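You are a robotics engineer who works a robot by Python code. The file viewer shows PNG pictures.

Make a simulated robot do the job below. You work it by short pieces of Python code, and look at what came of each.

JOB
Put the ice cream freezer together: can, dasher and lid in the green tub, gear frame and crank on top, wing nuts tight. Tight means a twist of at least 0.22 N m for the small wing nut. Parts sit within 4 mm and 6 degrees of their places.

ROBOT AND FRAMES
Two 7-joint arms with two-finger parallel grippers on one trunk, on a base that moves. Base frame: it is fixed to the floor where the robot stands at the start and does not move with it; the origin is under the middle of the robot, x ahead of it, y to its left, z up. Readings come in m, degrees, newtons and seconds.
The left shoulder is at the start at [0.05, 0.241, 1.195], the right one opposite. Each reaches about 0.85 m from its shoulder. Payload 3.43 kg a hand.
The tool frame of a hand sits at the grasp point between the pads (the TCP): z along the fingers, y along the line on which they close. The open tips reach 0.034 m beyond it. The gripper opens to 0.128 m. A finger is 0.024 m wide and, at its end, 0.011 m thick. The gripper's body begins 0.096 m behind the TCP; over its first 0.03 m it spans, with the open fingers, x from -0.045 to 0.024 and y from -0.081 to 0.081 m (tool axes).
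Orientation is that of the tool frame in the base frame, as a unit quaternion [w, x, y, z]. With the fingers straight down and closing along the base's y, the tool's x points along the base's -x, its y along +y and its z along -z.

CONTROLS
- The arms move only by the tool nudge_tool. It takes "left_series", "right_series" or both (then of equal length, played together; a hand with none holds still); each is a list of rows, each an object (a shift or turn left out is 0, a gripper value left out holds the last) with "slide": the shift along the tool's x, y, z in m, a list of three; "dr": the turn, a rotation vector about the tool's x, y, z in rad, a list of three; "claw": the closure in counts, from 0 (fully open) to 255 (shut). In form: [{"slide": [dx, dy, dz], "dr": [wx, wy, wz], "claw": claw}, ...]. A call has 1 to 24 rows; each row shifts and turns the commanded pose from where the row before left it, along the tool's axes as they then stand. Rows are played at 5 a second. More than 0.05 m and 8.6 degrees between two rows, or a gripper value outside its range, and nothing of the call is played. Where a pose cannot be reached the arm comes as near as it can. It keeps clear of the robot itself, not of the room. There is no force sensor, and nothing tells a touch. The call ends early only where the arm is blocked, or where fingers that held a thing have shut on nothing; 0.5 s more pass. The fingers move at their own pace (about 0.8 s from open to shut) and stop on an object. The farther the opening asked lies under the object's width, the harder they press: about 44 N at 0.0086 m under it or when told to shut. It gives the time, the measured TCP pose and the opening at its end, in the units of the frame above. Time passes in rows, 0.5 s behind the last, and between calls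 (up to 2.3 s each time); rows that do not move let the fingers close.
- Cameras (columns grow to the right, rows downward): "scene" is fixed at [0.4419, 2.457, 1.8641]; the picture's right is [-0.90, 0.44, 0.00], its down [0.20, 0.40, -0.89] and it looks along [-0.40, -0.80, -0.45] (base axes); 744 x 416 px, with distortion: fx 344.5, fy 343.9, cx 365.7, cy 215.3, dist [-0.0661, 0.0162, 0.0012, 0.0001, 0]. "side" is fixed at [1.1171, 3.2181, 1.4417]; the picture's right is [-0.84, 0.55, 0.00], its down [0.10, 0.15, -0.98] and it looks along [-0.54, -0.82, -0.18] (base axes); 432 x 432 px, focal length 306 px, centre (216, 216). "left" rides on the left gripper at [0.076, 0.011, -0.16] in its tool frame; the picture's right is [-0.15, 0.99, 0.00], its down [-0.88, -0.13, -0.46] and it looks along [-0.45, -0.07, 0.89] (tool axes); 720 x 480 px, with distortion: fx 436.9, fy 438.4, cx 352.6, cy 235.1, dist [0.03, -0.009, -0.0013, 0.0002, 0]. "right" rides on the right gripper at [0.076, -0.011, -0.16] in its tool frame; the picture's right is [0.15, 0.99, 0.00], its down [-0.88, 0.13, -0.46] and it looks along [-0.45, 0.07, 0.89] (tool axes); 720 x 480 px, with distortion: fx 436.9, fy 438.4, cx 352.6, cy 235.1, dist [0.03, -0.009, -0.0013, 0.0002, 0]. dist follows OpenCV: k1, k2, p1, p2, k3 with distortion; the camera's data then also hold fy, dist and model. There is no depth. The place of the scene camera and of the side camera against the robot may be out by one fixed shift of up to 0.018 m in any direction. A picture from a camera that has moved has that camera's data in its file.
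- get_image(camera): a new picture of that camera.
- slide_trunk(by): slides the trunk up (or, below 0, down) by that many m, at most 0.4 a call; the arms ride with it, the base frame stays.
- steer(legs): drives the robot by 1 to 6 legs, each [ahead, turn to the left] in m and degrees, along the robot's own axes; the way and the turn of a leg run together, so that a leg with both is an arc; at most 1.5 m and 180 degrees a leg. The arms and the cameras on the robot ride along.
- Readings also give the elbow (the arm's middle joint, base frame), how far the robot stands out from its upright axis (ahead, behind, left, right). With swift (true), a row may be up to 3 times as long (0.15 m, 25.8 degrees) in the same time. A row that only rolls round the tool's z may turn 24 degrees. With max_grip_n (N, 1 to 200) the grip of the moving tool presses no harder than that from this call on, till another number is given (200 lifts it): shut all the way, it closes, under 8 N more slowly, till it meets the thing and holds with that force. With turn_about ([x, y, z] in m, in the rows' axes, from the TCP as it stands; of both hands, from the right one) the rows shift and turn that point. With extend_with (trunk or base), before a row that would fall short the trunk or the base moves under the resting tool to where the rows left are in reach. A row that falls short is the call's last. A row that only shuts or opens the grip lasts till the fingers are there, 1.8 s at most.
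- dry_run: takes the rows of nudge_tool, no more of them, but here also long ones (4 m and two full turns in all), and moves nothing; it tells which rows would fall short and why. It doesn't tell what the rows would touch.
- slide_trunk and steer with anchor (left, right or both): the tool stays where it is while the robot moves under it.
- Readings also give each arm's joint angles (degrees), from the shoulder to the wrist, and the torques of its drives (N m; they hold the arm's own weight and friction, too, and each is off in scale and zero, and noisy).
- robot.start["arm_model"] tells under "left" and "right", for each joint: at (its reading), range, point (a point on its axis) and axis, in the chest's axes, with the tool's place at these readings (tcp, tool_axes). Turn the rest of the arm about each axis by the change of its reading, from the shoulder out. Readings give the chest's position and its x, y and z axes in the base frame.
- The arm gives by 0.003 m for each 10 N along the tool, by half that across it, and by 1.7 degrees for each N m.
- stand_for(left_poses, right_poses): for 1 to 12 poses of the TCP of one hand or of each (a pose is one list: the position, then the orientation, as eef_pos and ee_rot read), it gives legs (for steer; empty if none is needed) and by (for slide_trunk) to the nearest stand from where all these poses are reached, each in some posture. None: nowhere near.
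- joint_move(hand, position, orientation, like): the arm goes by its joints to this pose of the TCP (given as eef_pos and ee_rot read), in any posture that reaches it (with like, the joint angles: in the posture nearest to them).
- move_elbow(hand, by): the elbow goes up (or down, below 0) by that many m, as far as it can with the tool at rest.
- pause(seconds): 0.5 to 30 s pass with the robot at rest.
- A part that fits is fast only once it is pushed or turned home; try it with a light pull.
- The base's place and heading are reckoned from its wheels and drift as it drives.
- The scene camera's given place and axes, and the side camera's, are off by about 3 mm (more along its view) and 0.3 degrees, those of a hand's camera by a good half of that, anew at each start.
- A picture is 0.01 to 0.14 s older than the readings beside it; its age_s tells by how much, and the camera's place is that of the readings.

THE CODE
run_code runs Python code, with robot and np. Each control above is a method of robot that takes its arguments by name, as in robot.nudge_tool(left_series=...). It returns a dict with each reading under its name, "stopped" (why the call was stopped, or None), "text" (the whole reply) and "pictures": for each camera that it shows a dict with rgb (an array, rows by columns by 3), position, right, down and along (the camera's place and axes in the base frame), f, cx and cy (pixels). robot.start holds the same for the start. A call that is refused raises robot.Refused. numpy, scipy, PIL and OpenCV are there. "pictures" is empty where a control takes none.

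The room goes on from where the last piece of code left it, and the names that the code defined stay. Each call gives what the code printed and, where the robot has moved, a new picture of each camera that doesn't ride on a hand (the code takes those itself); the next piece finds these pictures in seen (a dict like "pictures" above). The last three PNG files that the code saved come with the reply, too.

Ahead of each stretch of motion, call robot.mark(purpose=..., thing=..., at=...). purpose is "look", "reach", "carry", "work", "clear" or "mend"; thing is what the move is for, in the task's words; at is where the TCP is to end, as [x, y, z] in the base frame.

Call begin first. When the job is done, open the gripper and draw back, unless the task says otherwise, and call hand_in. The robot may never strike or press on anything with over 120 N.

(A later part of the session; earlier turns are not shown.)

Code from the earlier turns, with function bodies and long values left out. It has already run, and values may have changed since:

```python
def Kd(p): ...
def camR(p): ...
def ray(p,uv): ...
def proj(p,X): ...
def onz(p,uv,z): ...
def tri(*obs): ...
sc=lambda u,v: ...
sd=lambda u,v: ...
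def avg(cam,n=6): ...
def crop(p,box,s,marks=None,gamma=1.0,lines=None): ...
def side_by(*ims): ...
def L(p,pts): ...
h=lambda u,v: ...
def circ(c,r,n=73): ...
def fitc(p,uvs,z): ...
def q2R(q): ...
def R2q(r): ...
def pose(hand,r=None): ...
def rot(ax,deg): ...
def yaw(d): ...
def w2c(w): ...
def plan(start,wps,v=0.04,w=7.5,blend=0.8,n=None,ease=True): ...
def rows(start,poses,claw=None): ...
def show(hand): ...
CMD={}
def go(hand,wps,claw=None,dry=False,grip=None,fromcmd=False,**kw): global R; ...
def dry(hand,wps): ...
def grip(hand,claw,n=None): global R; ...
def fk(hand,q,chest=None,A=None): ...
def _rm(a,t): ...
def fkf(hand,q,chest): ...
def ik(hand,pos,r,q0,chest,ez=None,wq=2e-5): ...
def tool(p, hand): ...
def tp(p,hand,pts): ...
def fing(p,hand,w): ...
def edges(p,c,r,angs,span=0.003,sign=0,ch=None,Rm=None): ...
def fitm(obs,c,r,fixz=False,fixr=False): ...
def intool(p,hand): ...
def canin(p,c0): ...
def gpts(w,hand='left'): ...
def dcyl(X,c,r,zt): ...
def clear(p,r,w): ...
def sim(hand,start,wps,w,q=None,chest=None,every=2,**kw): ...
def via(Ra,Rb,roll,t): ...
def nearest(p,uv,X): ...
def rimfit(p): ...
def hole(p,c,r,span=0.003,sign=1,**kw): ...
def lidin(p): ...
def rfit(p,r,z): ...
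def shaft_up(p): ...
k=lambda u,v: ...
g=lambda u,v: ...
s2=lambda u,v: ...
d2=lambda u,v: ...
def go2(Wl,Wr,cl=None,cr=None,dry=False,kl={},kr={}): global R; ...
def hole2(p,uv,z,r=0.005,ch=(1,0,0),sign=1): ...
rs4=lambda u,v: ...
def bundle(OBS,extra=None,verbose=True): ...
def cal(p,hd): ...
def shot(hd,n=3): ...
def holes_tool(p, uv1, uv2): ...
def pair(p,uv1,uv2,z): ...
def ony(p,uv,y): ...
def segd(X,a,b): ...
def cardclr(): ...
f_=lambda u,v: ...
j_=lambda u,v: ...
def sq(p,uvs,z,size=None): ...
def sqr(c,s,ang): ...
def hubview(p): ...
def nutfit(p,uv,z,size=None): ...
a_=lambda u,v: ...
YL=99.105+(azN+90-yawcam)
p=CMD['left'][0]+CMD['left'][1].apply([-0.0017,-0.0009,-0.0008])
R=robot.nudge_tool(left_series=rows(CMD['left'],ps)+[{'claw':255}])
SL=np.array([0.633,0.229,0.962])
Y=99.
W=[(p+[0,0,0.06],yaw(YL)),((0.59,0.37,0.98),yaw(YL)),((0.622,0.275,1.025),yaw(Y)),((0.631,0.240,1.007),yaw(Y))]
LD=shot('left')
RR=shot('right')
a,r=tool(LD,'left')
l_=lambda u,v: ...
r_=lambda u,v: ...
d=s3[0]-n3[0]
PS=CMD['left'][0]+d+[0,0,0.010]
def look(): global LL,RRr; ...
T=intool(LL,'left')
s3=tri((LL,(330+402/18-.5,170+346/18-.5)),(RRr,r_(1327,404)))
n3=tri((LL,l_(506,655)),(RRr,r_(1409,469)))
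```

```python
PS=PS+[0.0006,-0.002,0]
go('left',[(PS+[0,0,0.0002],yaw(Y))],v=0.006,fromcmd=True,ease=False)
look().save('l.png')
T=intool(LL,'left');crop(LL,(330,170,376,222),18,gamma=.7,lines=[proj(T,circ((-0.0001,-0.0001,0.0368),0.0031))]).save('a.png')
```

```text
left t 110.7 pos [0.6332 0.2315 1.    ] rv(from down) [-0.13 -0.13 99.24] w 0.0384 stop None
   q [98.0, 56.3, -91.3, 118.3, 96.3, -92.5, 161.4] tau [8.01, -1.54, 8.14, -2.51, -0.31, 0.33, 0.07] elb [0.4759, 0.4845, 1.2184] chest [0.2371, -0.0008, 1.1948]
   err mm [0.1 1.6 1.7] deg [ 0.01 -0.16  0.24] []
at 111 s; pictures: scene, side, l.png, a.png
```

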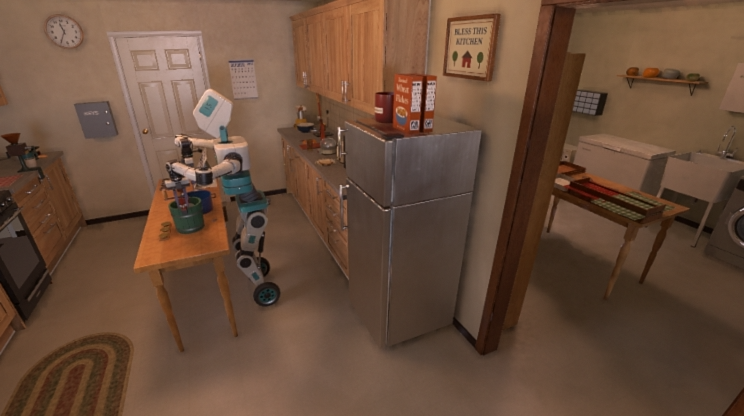

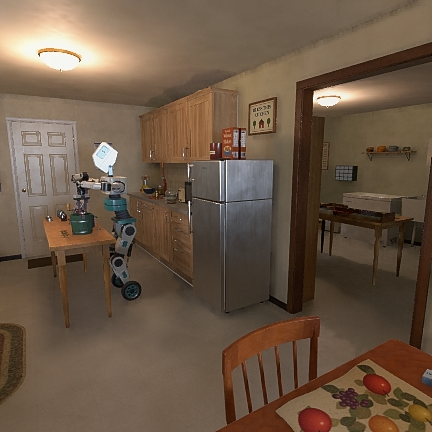

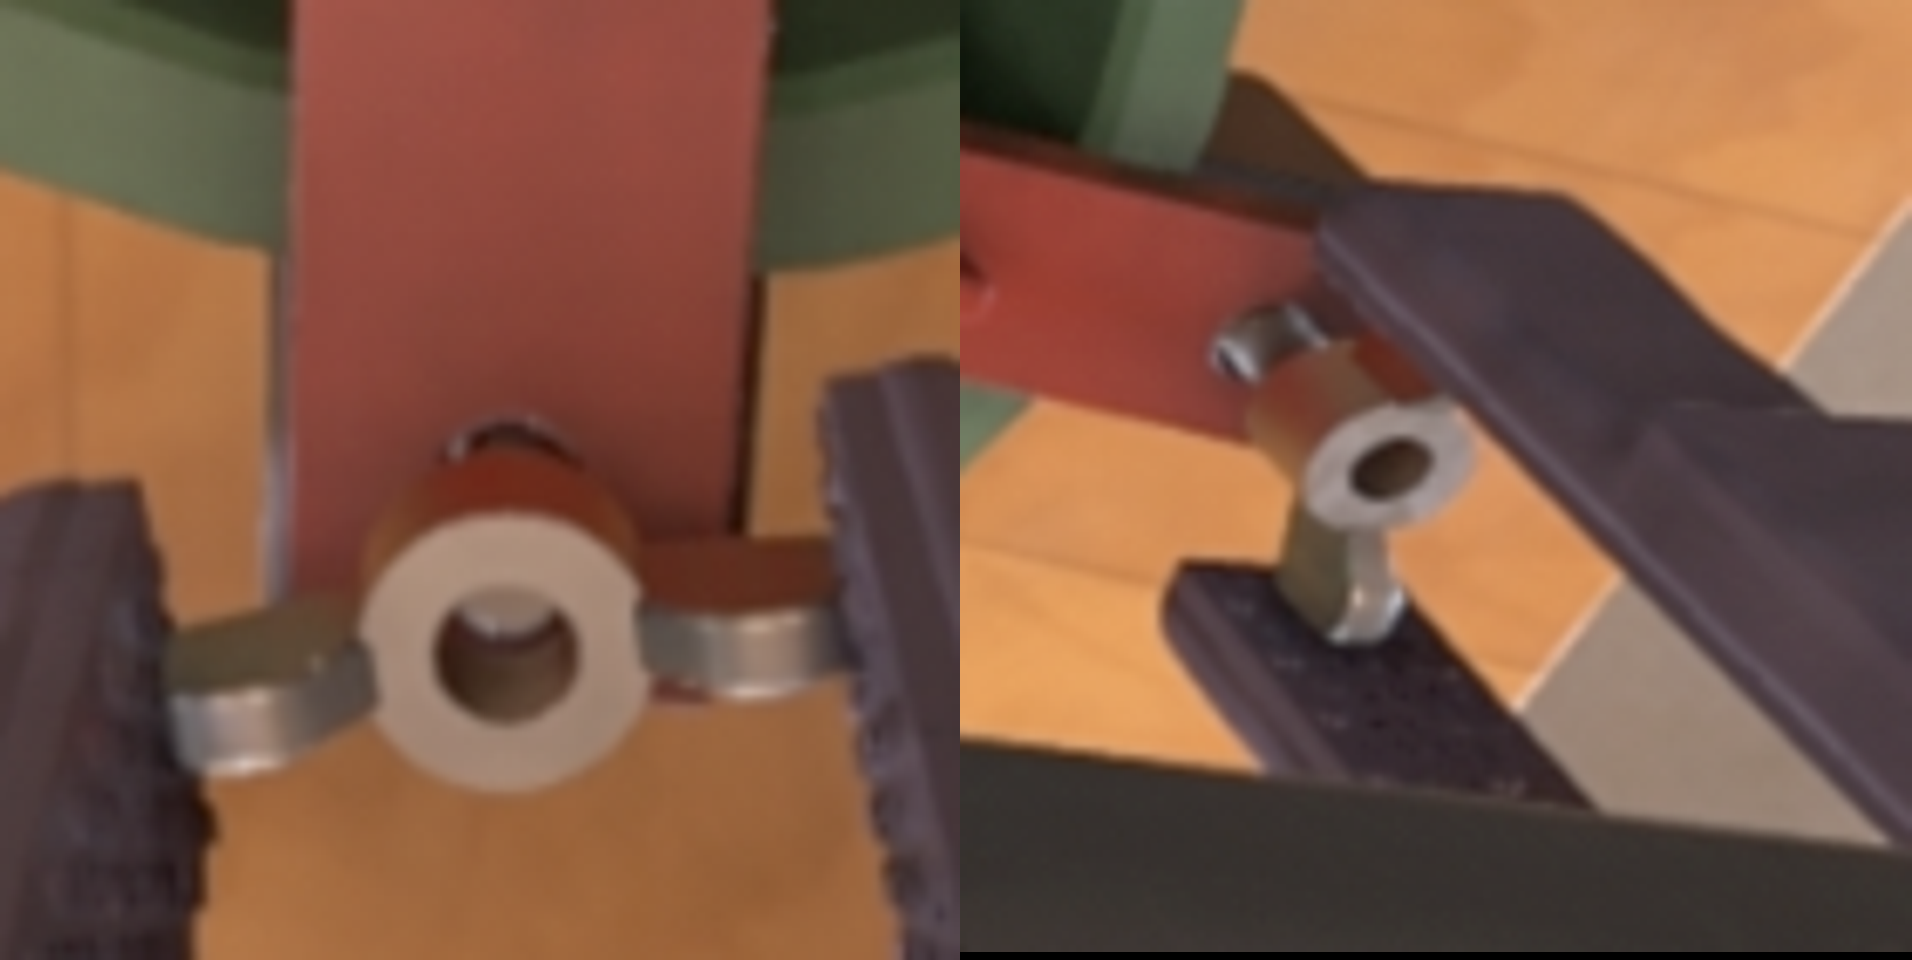

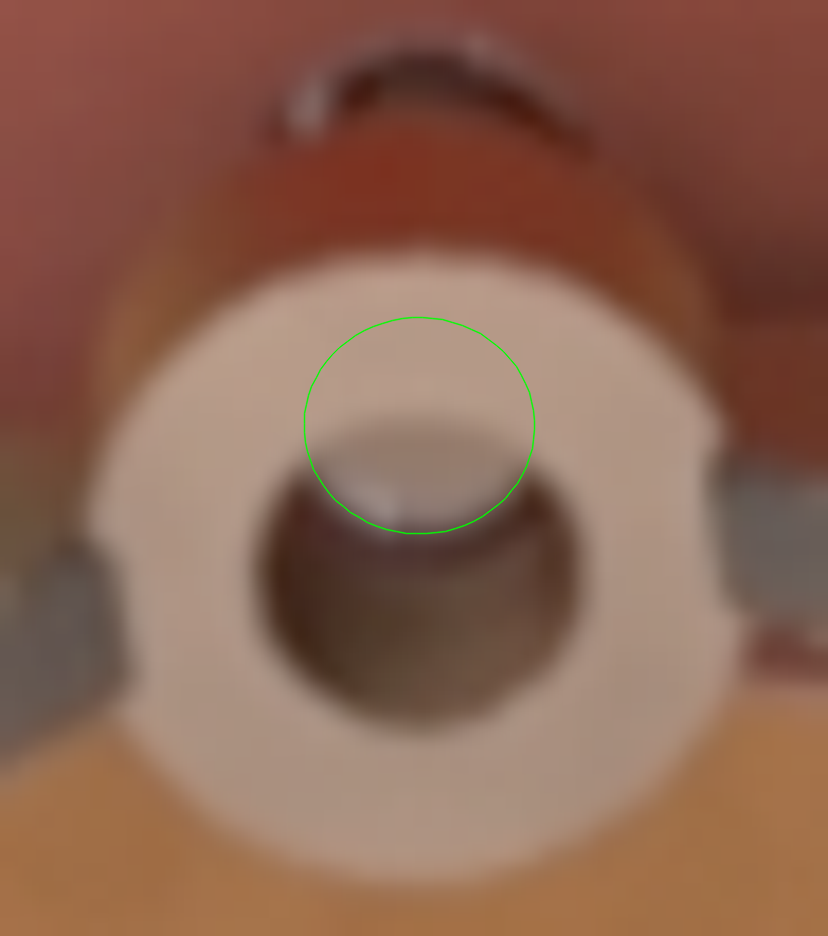

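```python
PS=PS+[0,-0.0003,0]
robot.mark(purpose='work',thing='wing nut',at=(PS+[0,0,-0.012]).tolist())
go('left',[(PS+[0,0,-0.0045],yaw(Y))],v=0.0016,fromcmd=True,ease=False)
def look2():
    im=look();T=intool(LL,'left')
    b=crop(LL,(330,170,376,222),18,gamma=.7,lines=[proj(T,circ((-0.0001,-0.0001,0.0365-d),0.0031)) for d in (0,0.004,0.008)])
    print('tool z',tool(LL,'left')[0]);im.save('l.png');b.save('a.png')
look2()
```

```text
left t 111.6 pos [0.632  0.2307 0.9941] rv(from down) [-0.   -0.   99.17] w 0.0384 stop None
   q [97.4, 56.3, -91.6, 118.5, 95.7, -92.0, 161.6] tau [8.1, -1.18, 9.11, -2.21, -0.15, 0.2, -0.01] elb [0.4757, 0.4851, 1.2167] chest [0.2373, -0.0008, 1.1948]
   err mm [-1.1  1.1  0.5] deg [-0.   -0.    0.17] []
tool z [0.6327 0.2308 0.992 ]
at 112 s; pictures: scene, side, l.png, a.png
```

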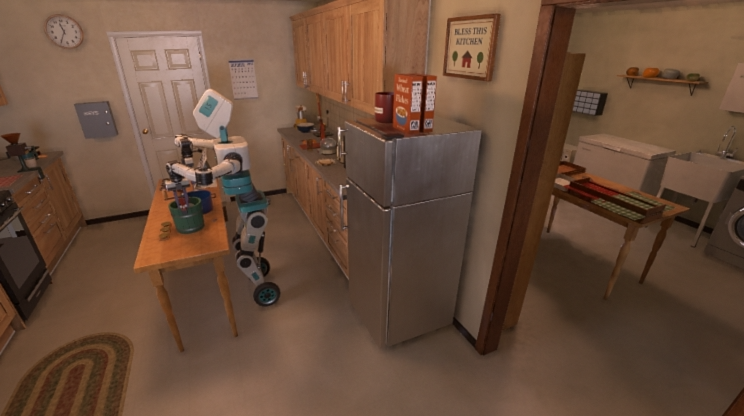

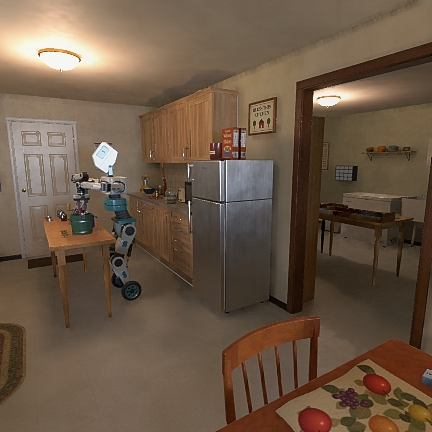

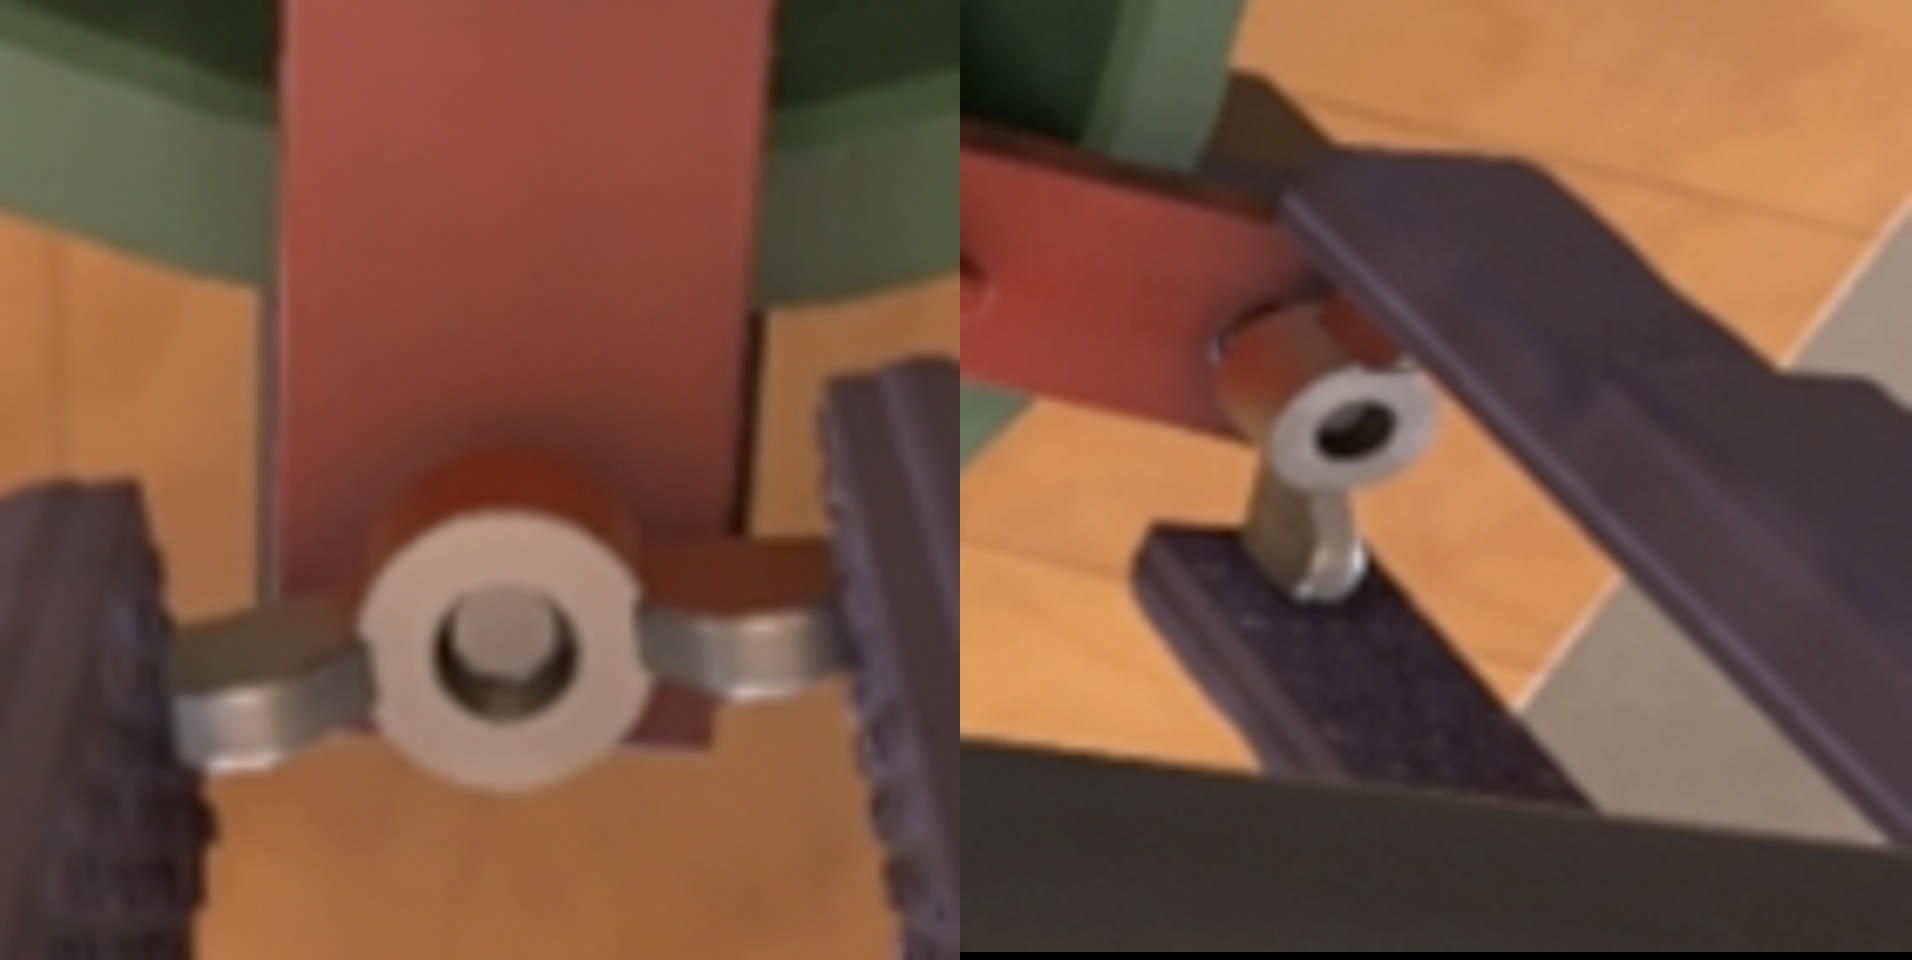

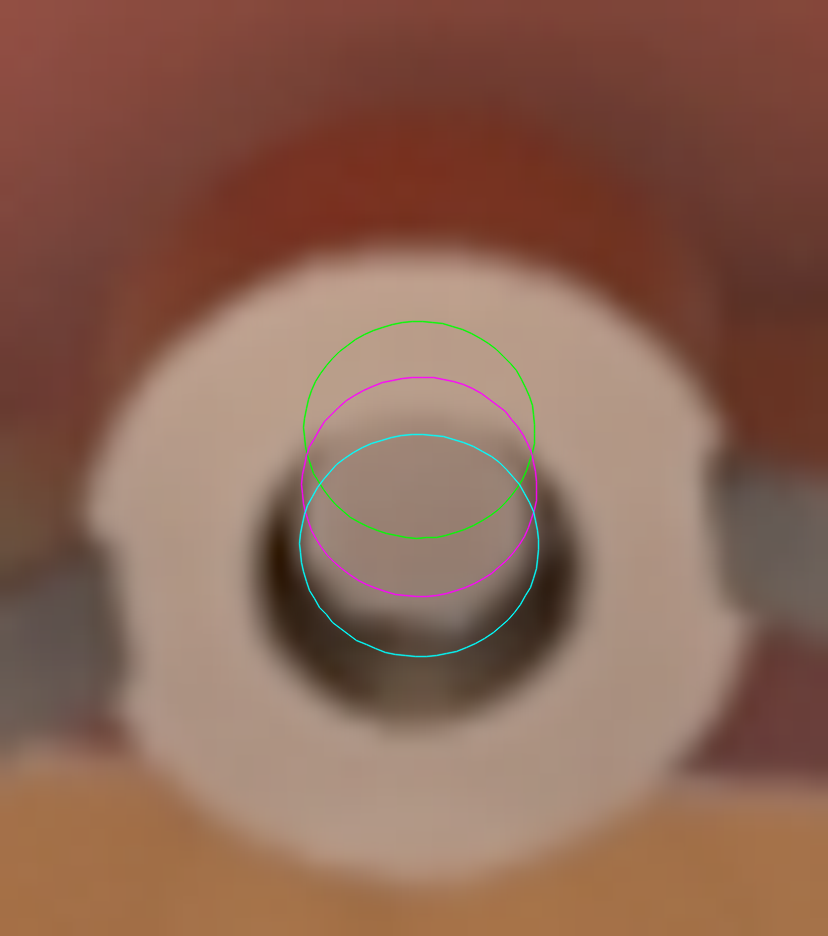

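```python
go('left',[(PS+[0,0,-0.0075],yaw(Y))],v=0.0016,fromcmd=True,ease=False)
look2()
```

```text
left t 112.1 pos [0.632  0.2306 0.994 ] rv(from down) [-0.   -0.   99.17] w 0.0384 stop None
   q [97.3, 56.2, -91.6, 118.3, 95.7, -92.0, 161.5] tau [6.82, -2.12, 7.04, -2.28, -0.48, 1.02, 0.05] elb [0.4757, 0.4851, 1.2167] chest [0.2379, -0.0014, 1.1938]
   err mm [-1.1  1.   3.4] deg [-0.   -0.    0.17] []
tool z [0.6327 0.2308 0.992 ]
at 112 s; pictures: scene, side, l.png, a.png
```

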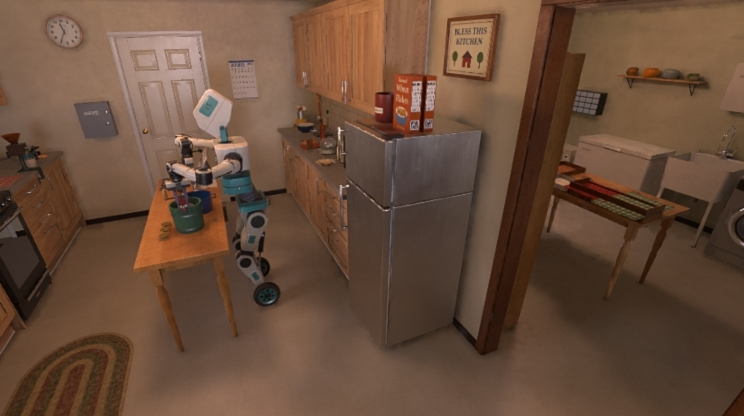

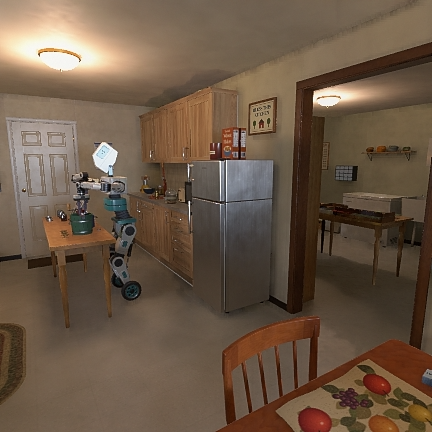

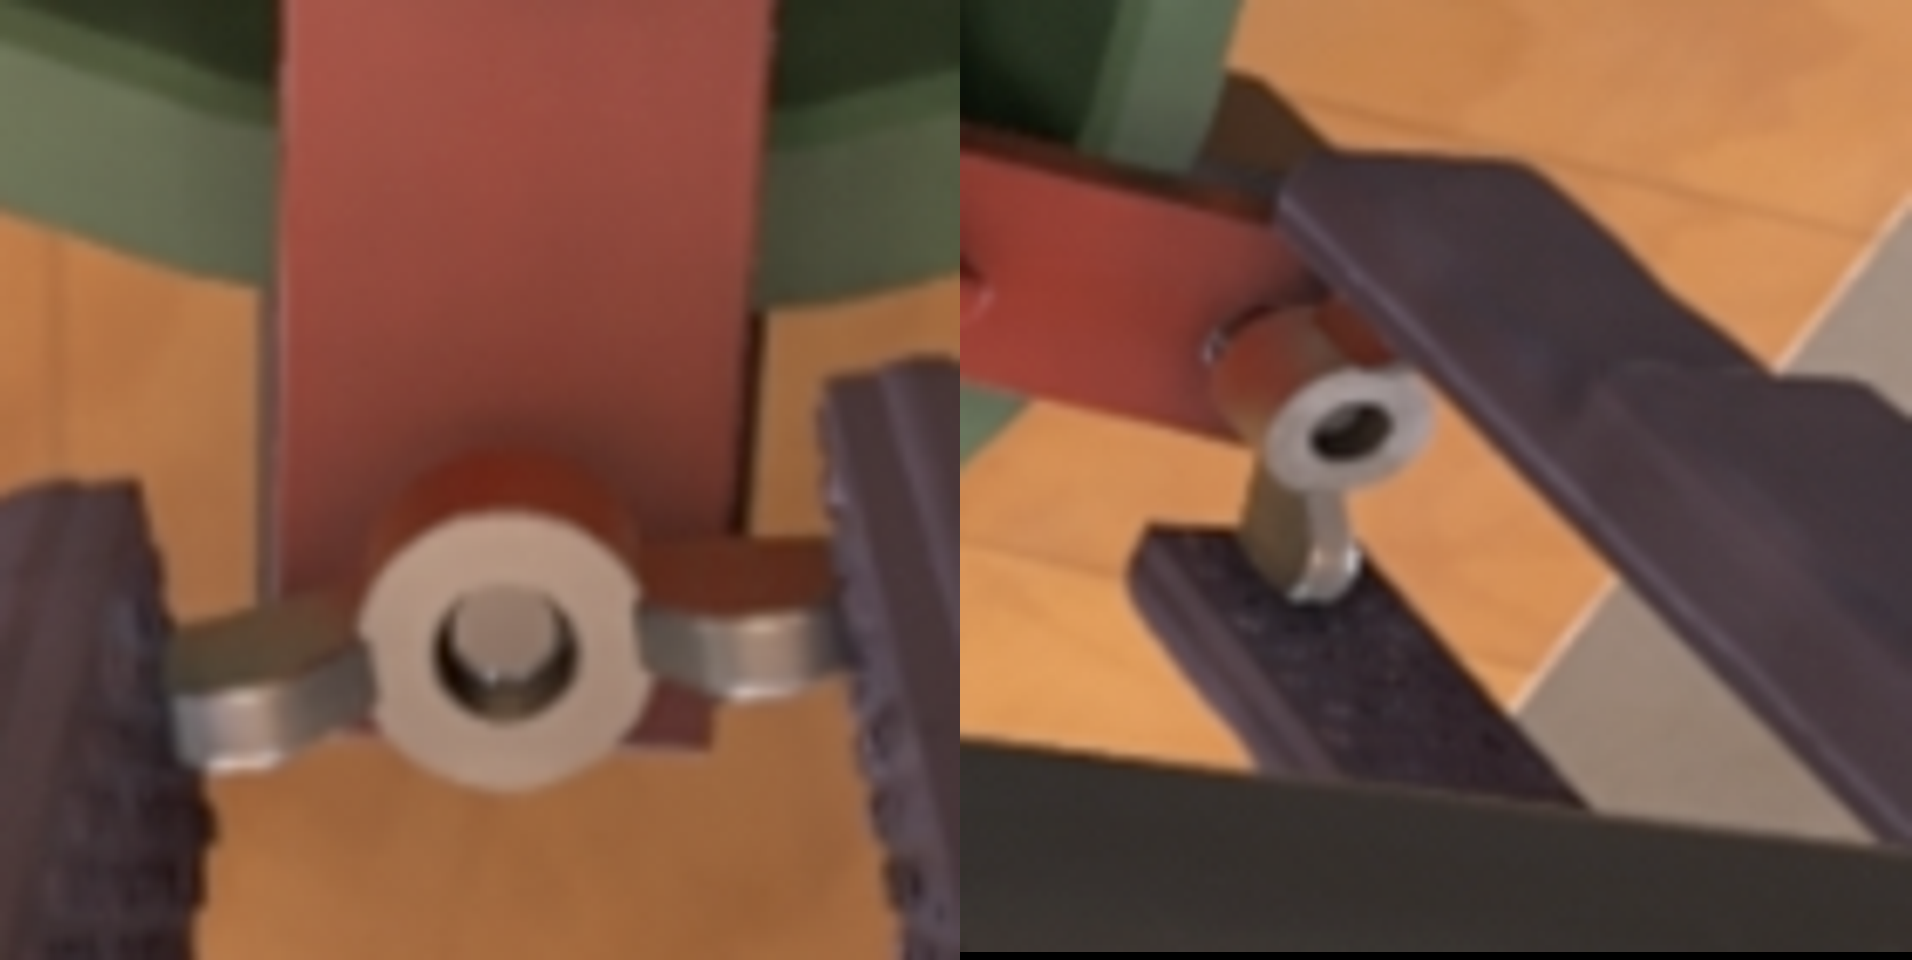

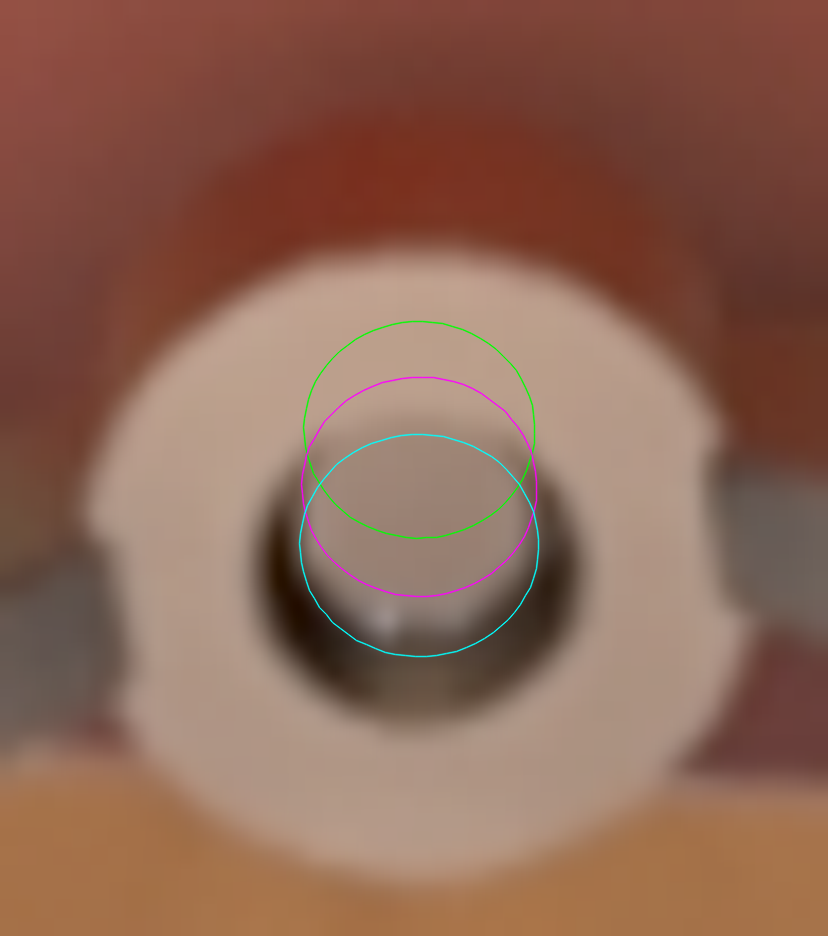

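```python
YAW={'left':Y};TOT={'left':0,'right':0}
def turn(hand,deg,dz=0,step=18,dxy=(0,0),claw=None):
    global R
    n=int(np.ceil(abs(deg)/step));w=np.ones(n)
    if n>=4:n+=1;w=np.ones(n);w[0]=0.55;w[-1]=0.45
    s=np.cumsum(w)/w.sum();p0=CMD[hand][0]
    ps=[(p0+np.array([*dxy,dz])*u,yaw(YAW[hand]-deg*u)) for u in s]
    rs=rows(CMD[hand],ps,claw)
    for x in rs:x['dr'][0]=0.;x['dr'][1]=0.
    R=robot.nudge_tool(**{hand+'_series':rs});CMD[hand]=ps[-1];YAW[hand]-=deg
    if deg>0:TOT[hand]+=deg
    p,r=pose(hand)
    print(f"{hand} t {R['time']} tot {TOT[hand]} z {p[2]} err",((p-CMD[hand][0])*1000).round(1),'yawerr',np.degrees((r*CMD[hand][1].inv()).as_rotvec()).round(2),'w',R[hand+'_gripper_width'],'q7',R[hand+'_joint angles'][6],'tau',R[hand+'_joint torques'],R['stopped'])
turn('left',120,0)
look2()
```

```text
left t 114.1 tot 120 z 0.9929 err [-0.6  0.3  2.3] yawerr [-0.06 -0.34  0.27] w 0.0384 q7 41.7 tau [6.63, -0.73, 6.71, -0.84, 0.03, -0.28, -0.06] None
tool z [0.6331 0.2289 0.9913]
at 114 s; pictures: scene, side, l.png, a.png
```

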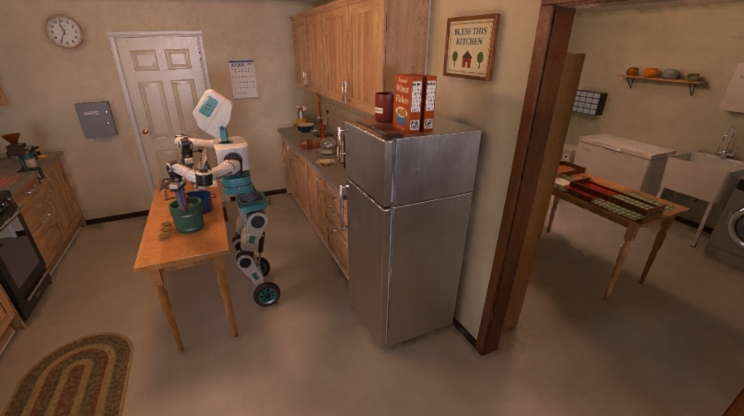

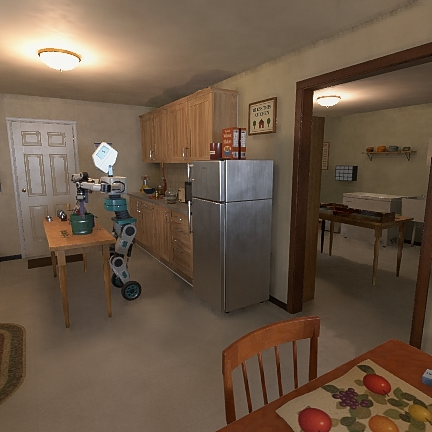

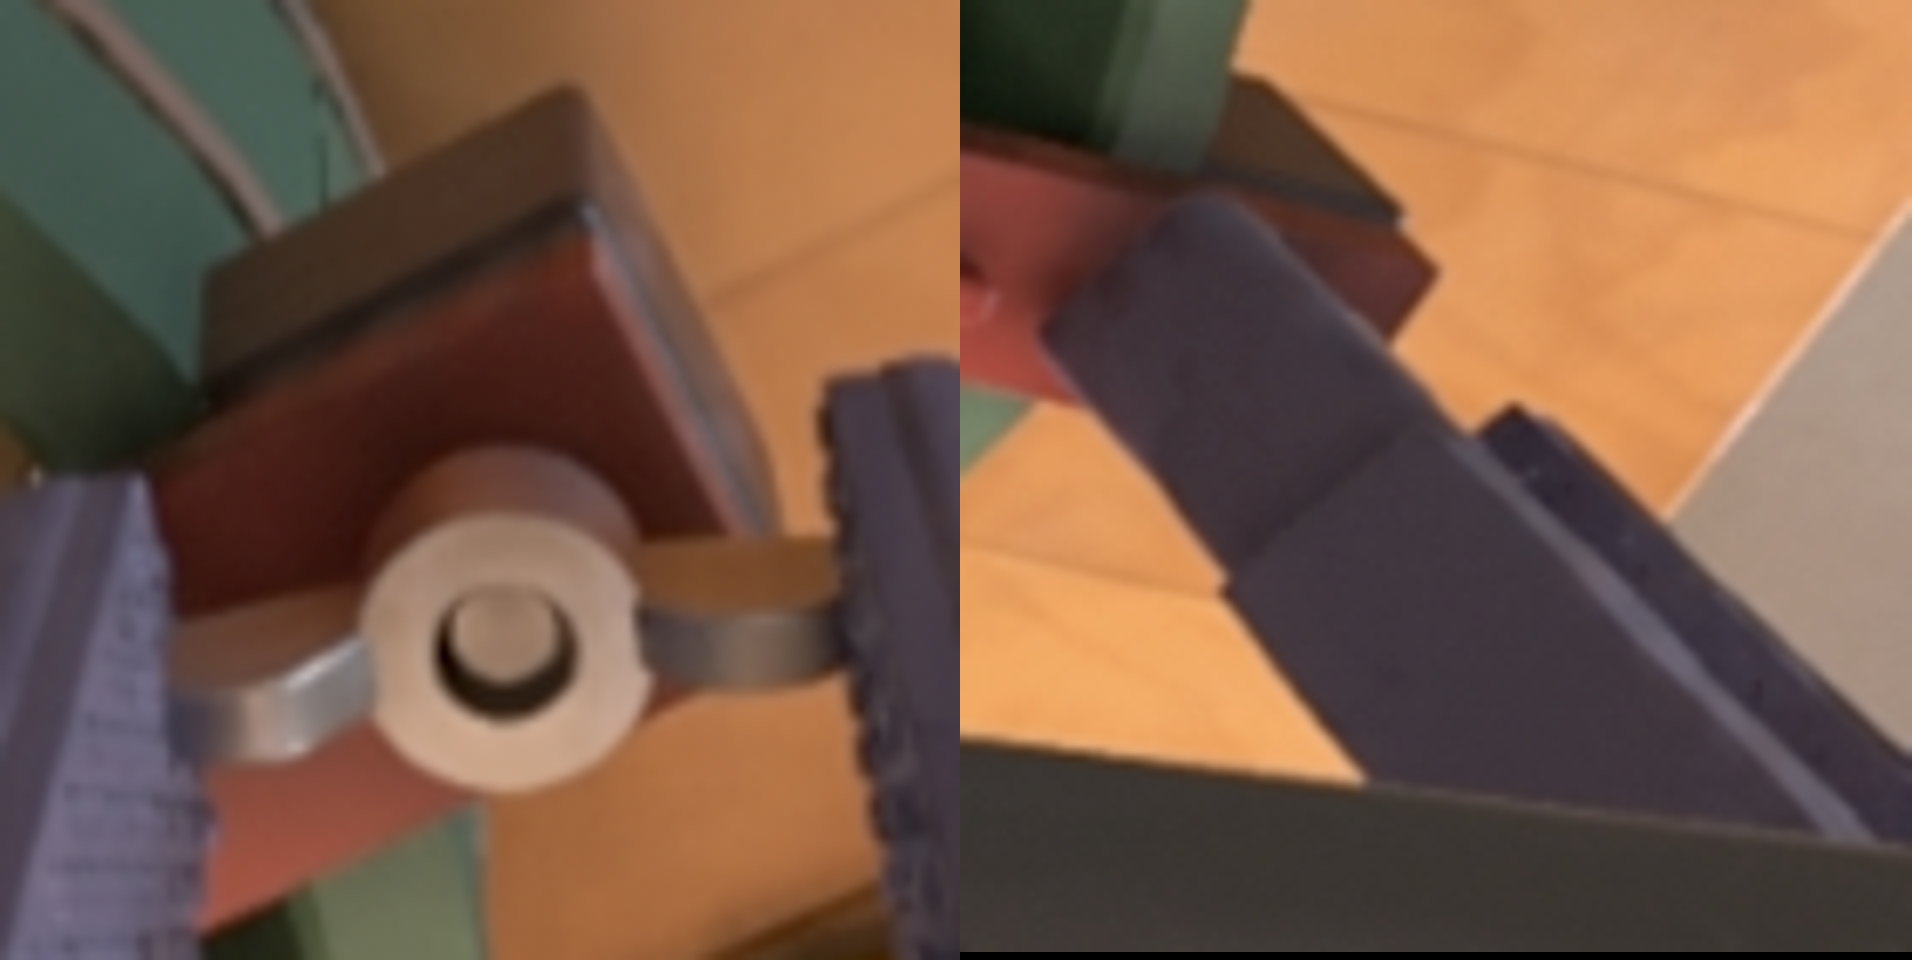

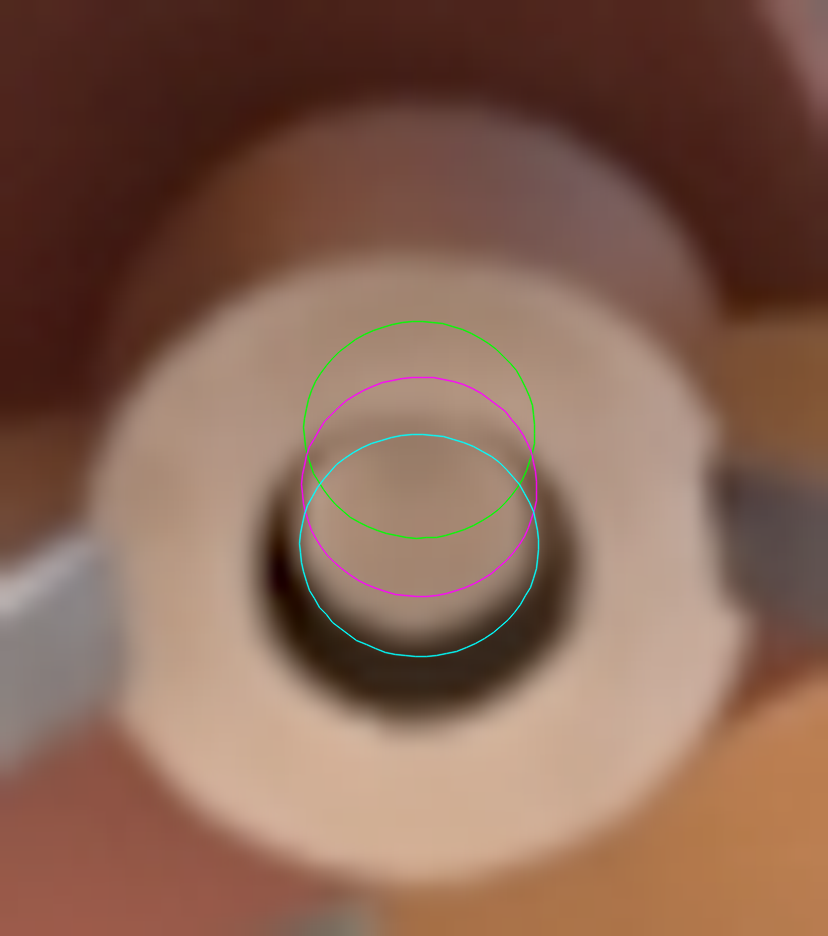

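```python
turn('left',204,-0.0006,step=20)
look2();print(R['text'].split('\n')[13:15])
```

```text
left t 116.8 tot 324 z 0.9931 err [-1.7  0.5  3.1] yawerr [0.04 0.11 0.33] w 0.0384 q7 -162.3 tau [7.31, -0.94, 7.54, -2.2, -0.66, 0.75, 0.04] None
tool z [0.6321 0.229  0.9903]
["left joints allow a turn about the tool's z of: [10.0, -330.0]", 'trunk travel left (down, up): [-0.365, 0.036]']
at 117 s; pictures: scene, side, l.png, a.png
```

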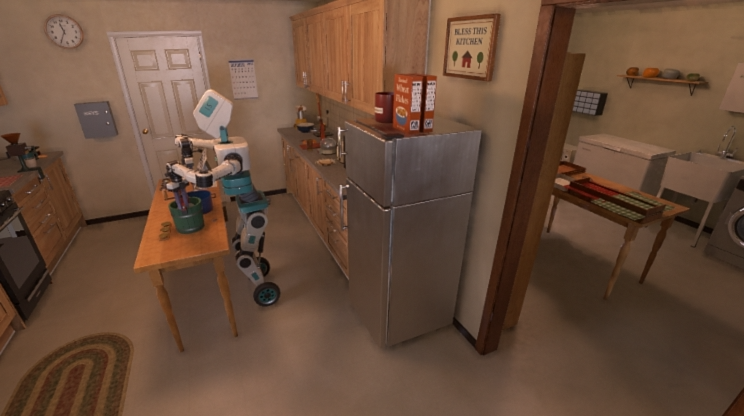

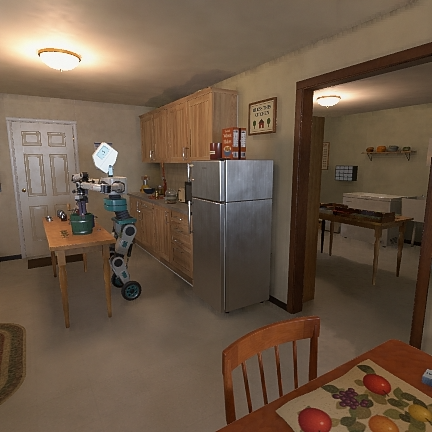

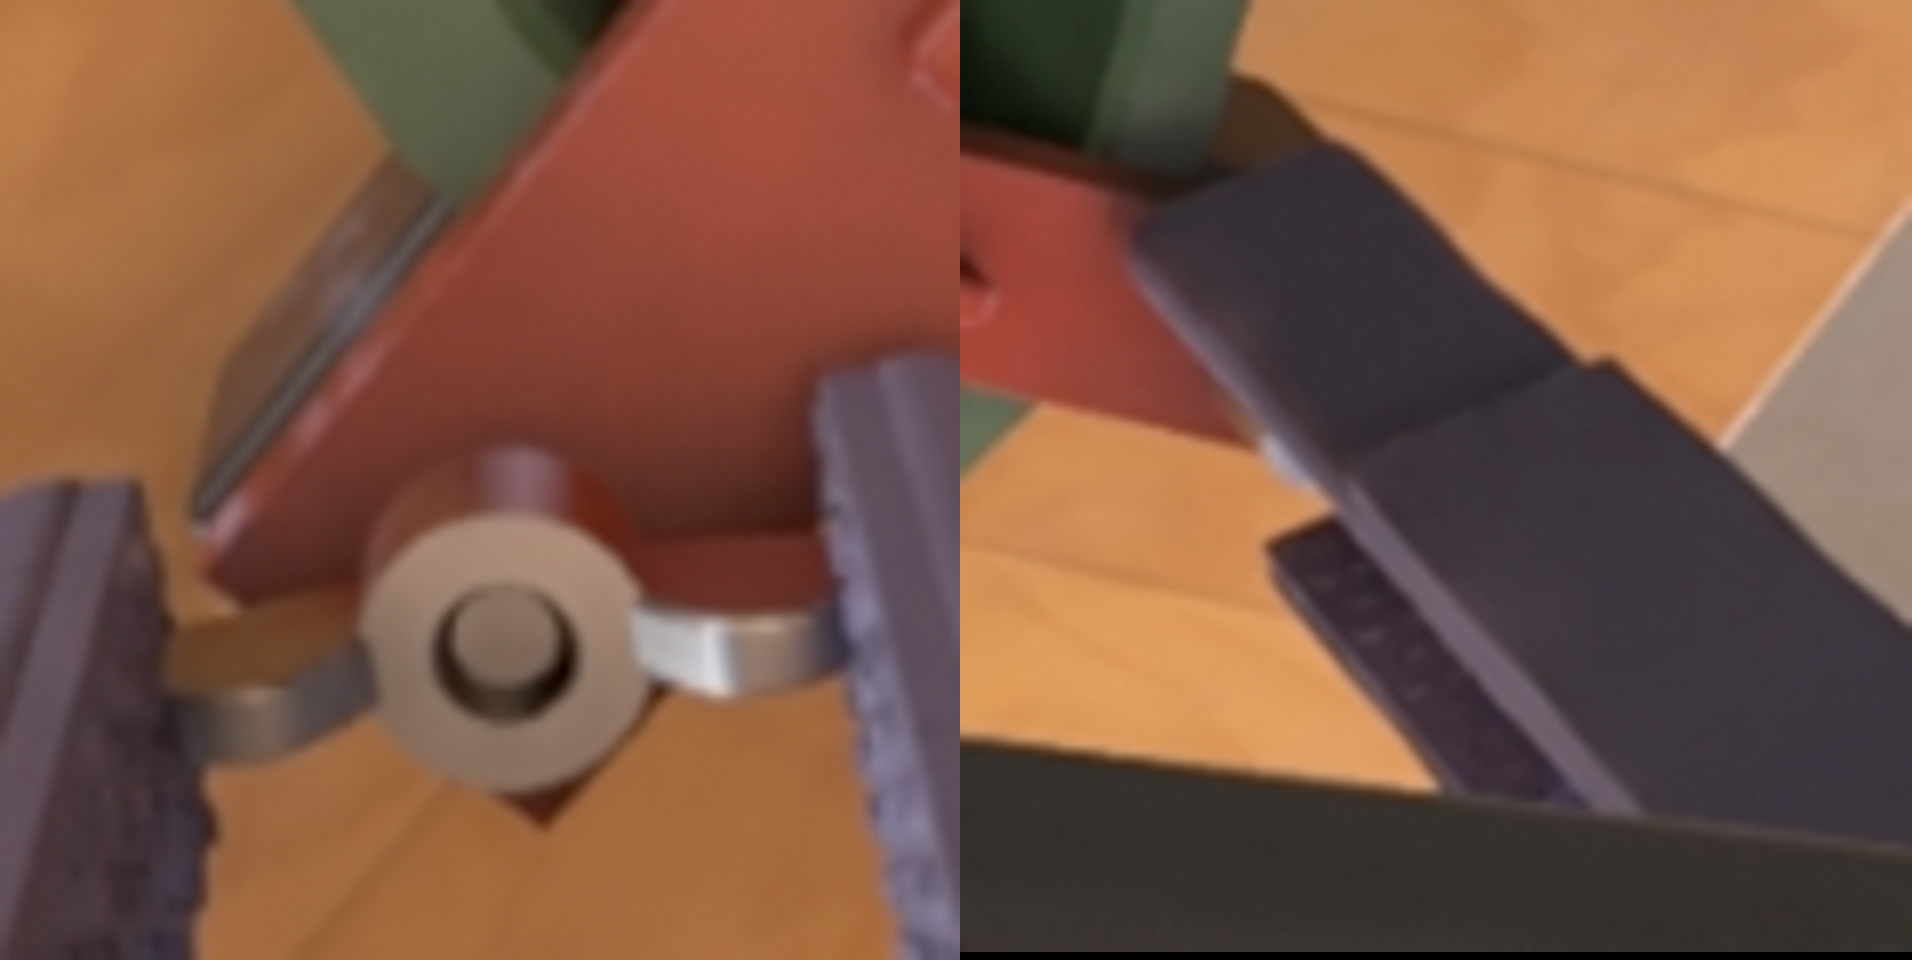

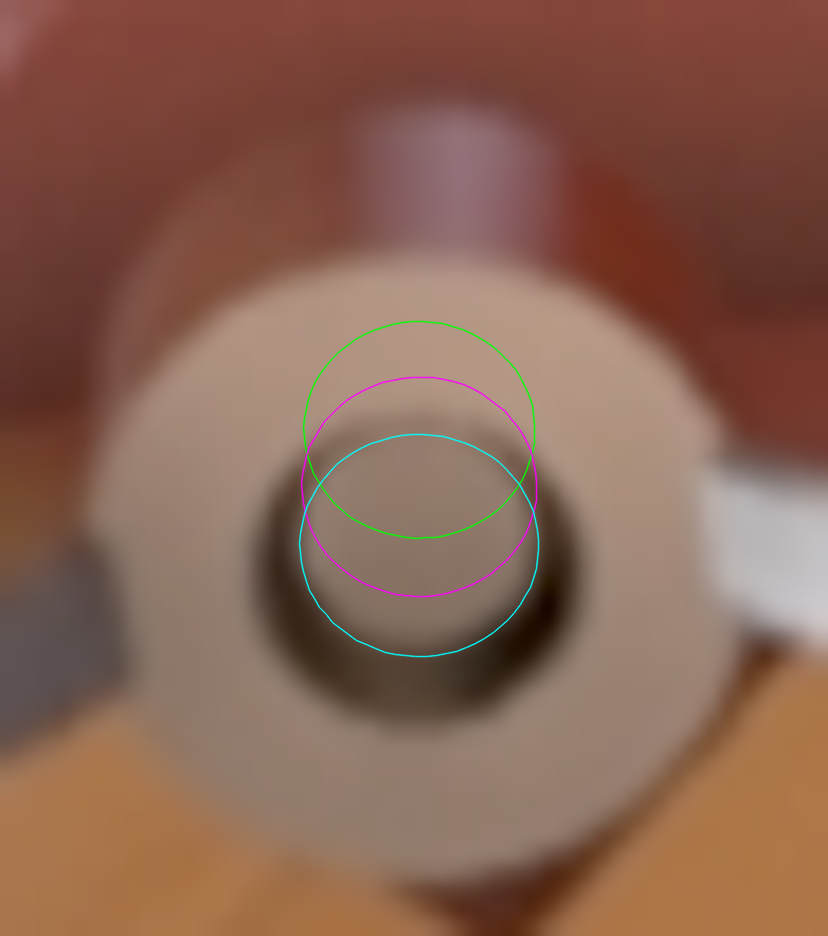

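```python
def nutpos(hand,p,z=0.0265):
    T=intool(p,hand);c=np.array([0,0,z])
    for sp in (0.0022,0.0012):
        e=edges(T,c[:3],0.0086,[a for a in range(0,360,6) if min(abs(a-90),abs(a-270))>24],span=sp,sign=-1,ch=(0,1,1));c,s=fitm([(T,e)],c[:3],0.0086,fixz=True,fixr=True)
    return c[:3],s
def seq(hand,items,grip=None):
    """items: ('claw',v) or ('turn',deg,dvec,step)"""
    global R
    rs=[]
    for it in items:
        if it[0]=='claw':rs.append({'claw':it[1]});continue
        _,deg,dv,step=it
        n=max(1,int(np.ceil(abs(deg)/step)));w=np.ones(n)
        if n>=4:n+=1;w=np.ones(n);w[0]=0.6;w[-1]=0.4
        s=np.cumsum(w)/w.sum();p0=CMD[hand][0]
        ps=[(p0+np.array(dv)*u,yaw(YAW[hand]-deg*u)) for u in s];r_=rows(CMD[hand],ps)
        for x in r_:x['dr'][0]=0.;x['dr'][1]=0.
        rs+=r_;CMD[hand]=ps[-1];YAW[hand]-=deg
        if deg>0:TOT[hand]+=deg
    a={hand+'_series':rs}
    if grip:a['max_grip_n']=grip
    R=robot.nudge_tool(**a);p,r=pose(hand)
    print(f"{hand} t {R['time']} tot {TOT[hand]} z {p[2]} err",((p-CMD[hand][0])*1000).round(1),'rot',np.degrees((r*CMD[hand][1].inv()).as_rotvec()).round(2),'w',R[hand+'_gripper_width'],'q7',R[hand+'_joint angles'][6],'tau',R[hand+'_joint torques'],R['stopped'])
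print(nutpos('left',LL))
seq('left',[('turn',0,(0,0,0.0025),20),('claw',w2c(0.05))])
La=shot('left',2);c0=nutpos('left',La);print(c0)
seq('left',[('turn',-180,(0,0,0),23)])
Lb=shot('left',2);c1=nutpos('left',Lb);print(c1)
def nv(p,hand='left',z=0.0265):
    T=intool(p,hand);return crop(p,(295,140,415,250),7,gamma=.8,lines=[proj(T,circ((0,0,z),0.0086))])
side_by(nv(La),nv(Lb)).save('l.png')
```

```text
(array([ 0.    , -0.0002,  0.0265]), np.float64(0.00011))
left t 117.7 tot 324 z 0.992 err [ 0.3 -1.  -0.5] rot [ 0.09  0.21 -0.03] w 0.0497 q7 -162.6 tau [8.65, -0.86, 8.92, -1.41, -0.02, -0.04, 0.0] None
(array([-0.0017,  0.0002,  0.0265]), np.float64(9e-05))
left t 120.0 tot 324 z 0.9921 err [ 0.7 -1.  -0.4] rot [-0.06  0.15  0.23] w 0.0497 q7 17.7 tau [8.96, -0.54, 9.2, -1.5, 0.08, -0.17, 0.04] None
(array([-0.0007, -0.001 ,  0.0265]), np.float64(4e-05))
at 120 s; pictures: scene, side, l.png
```

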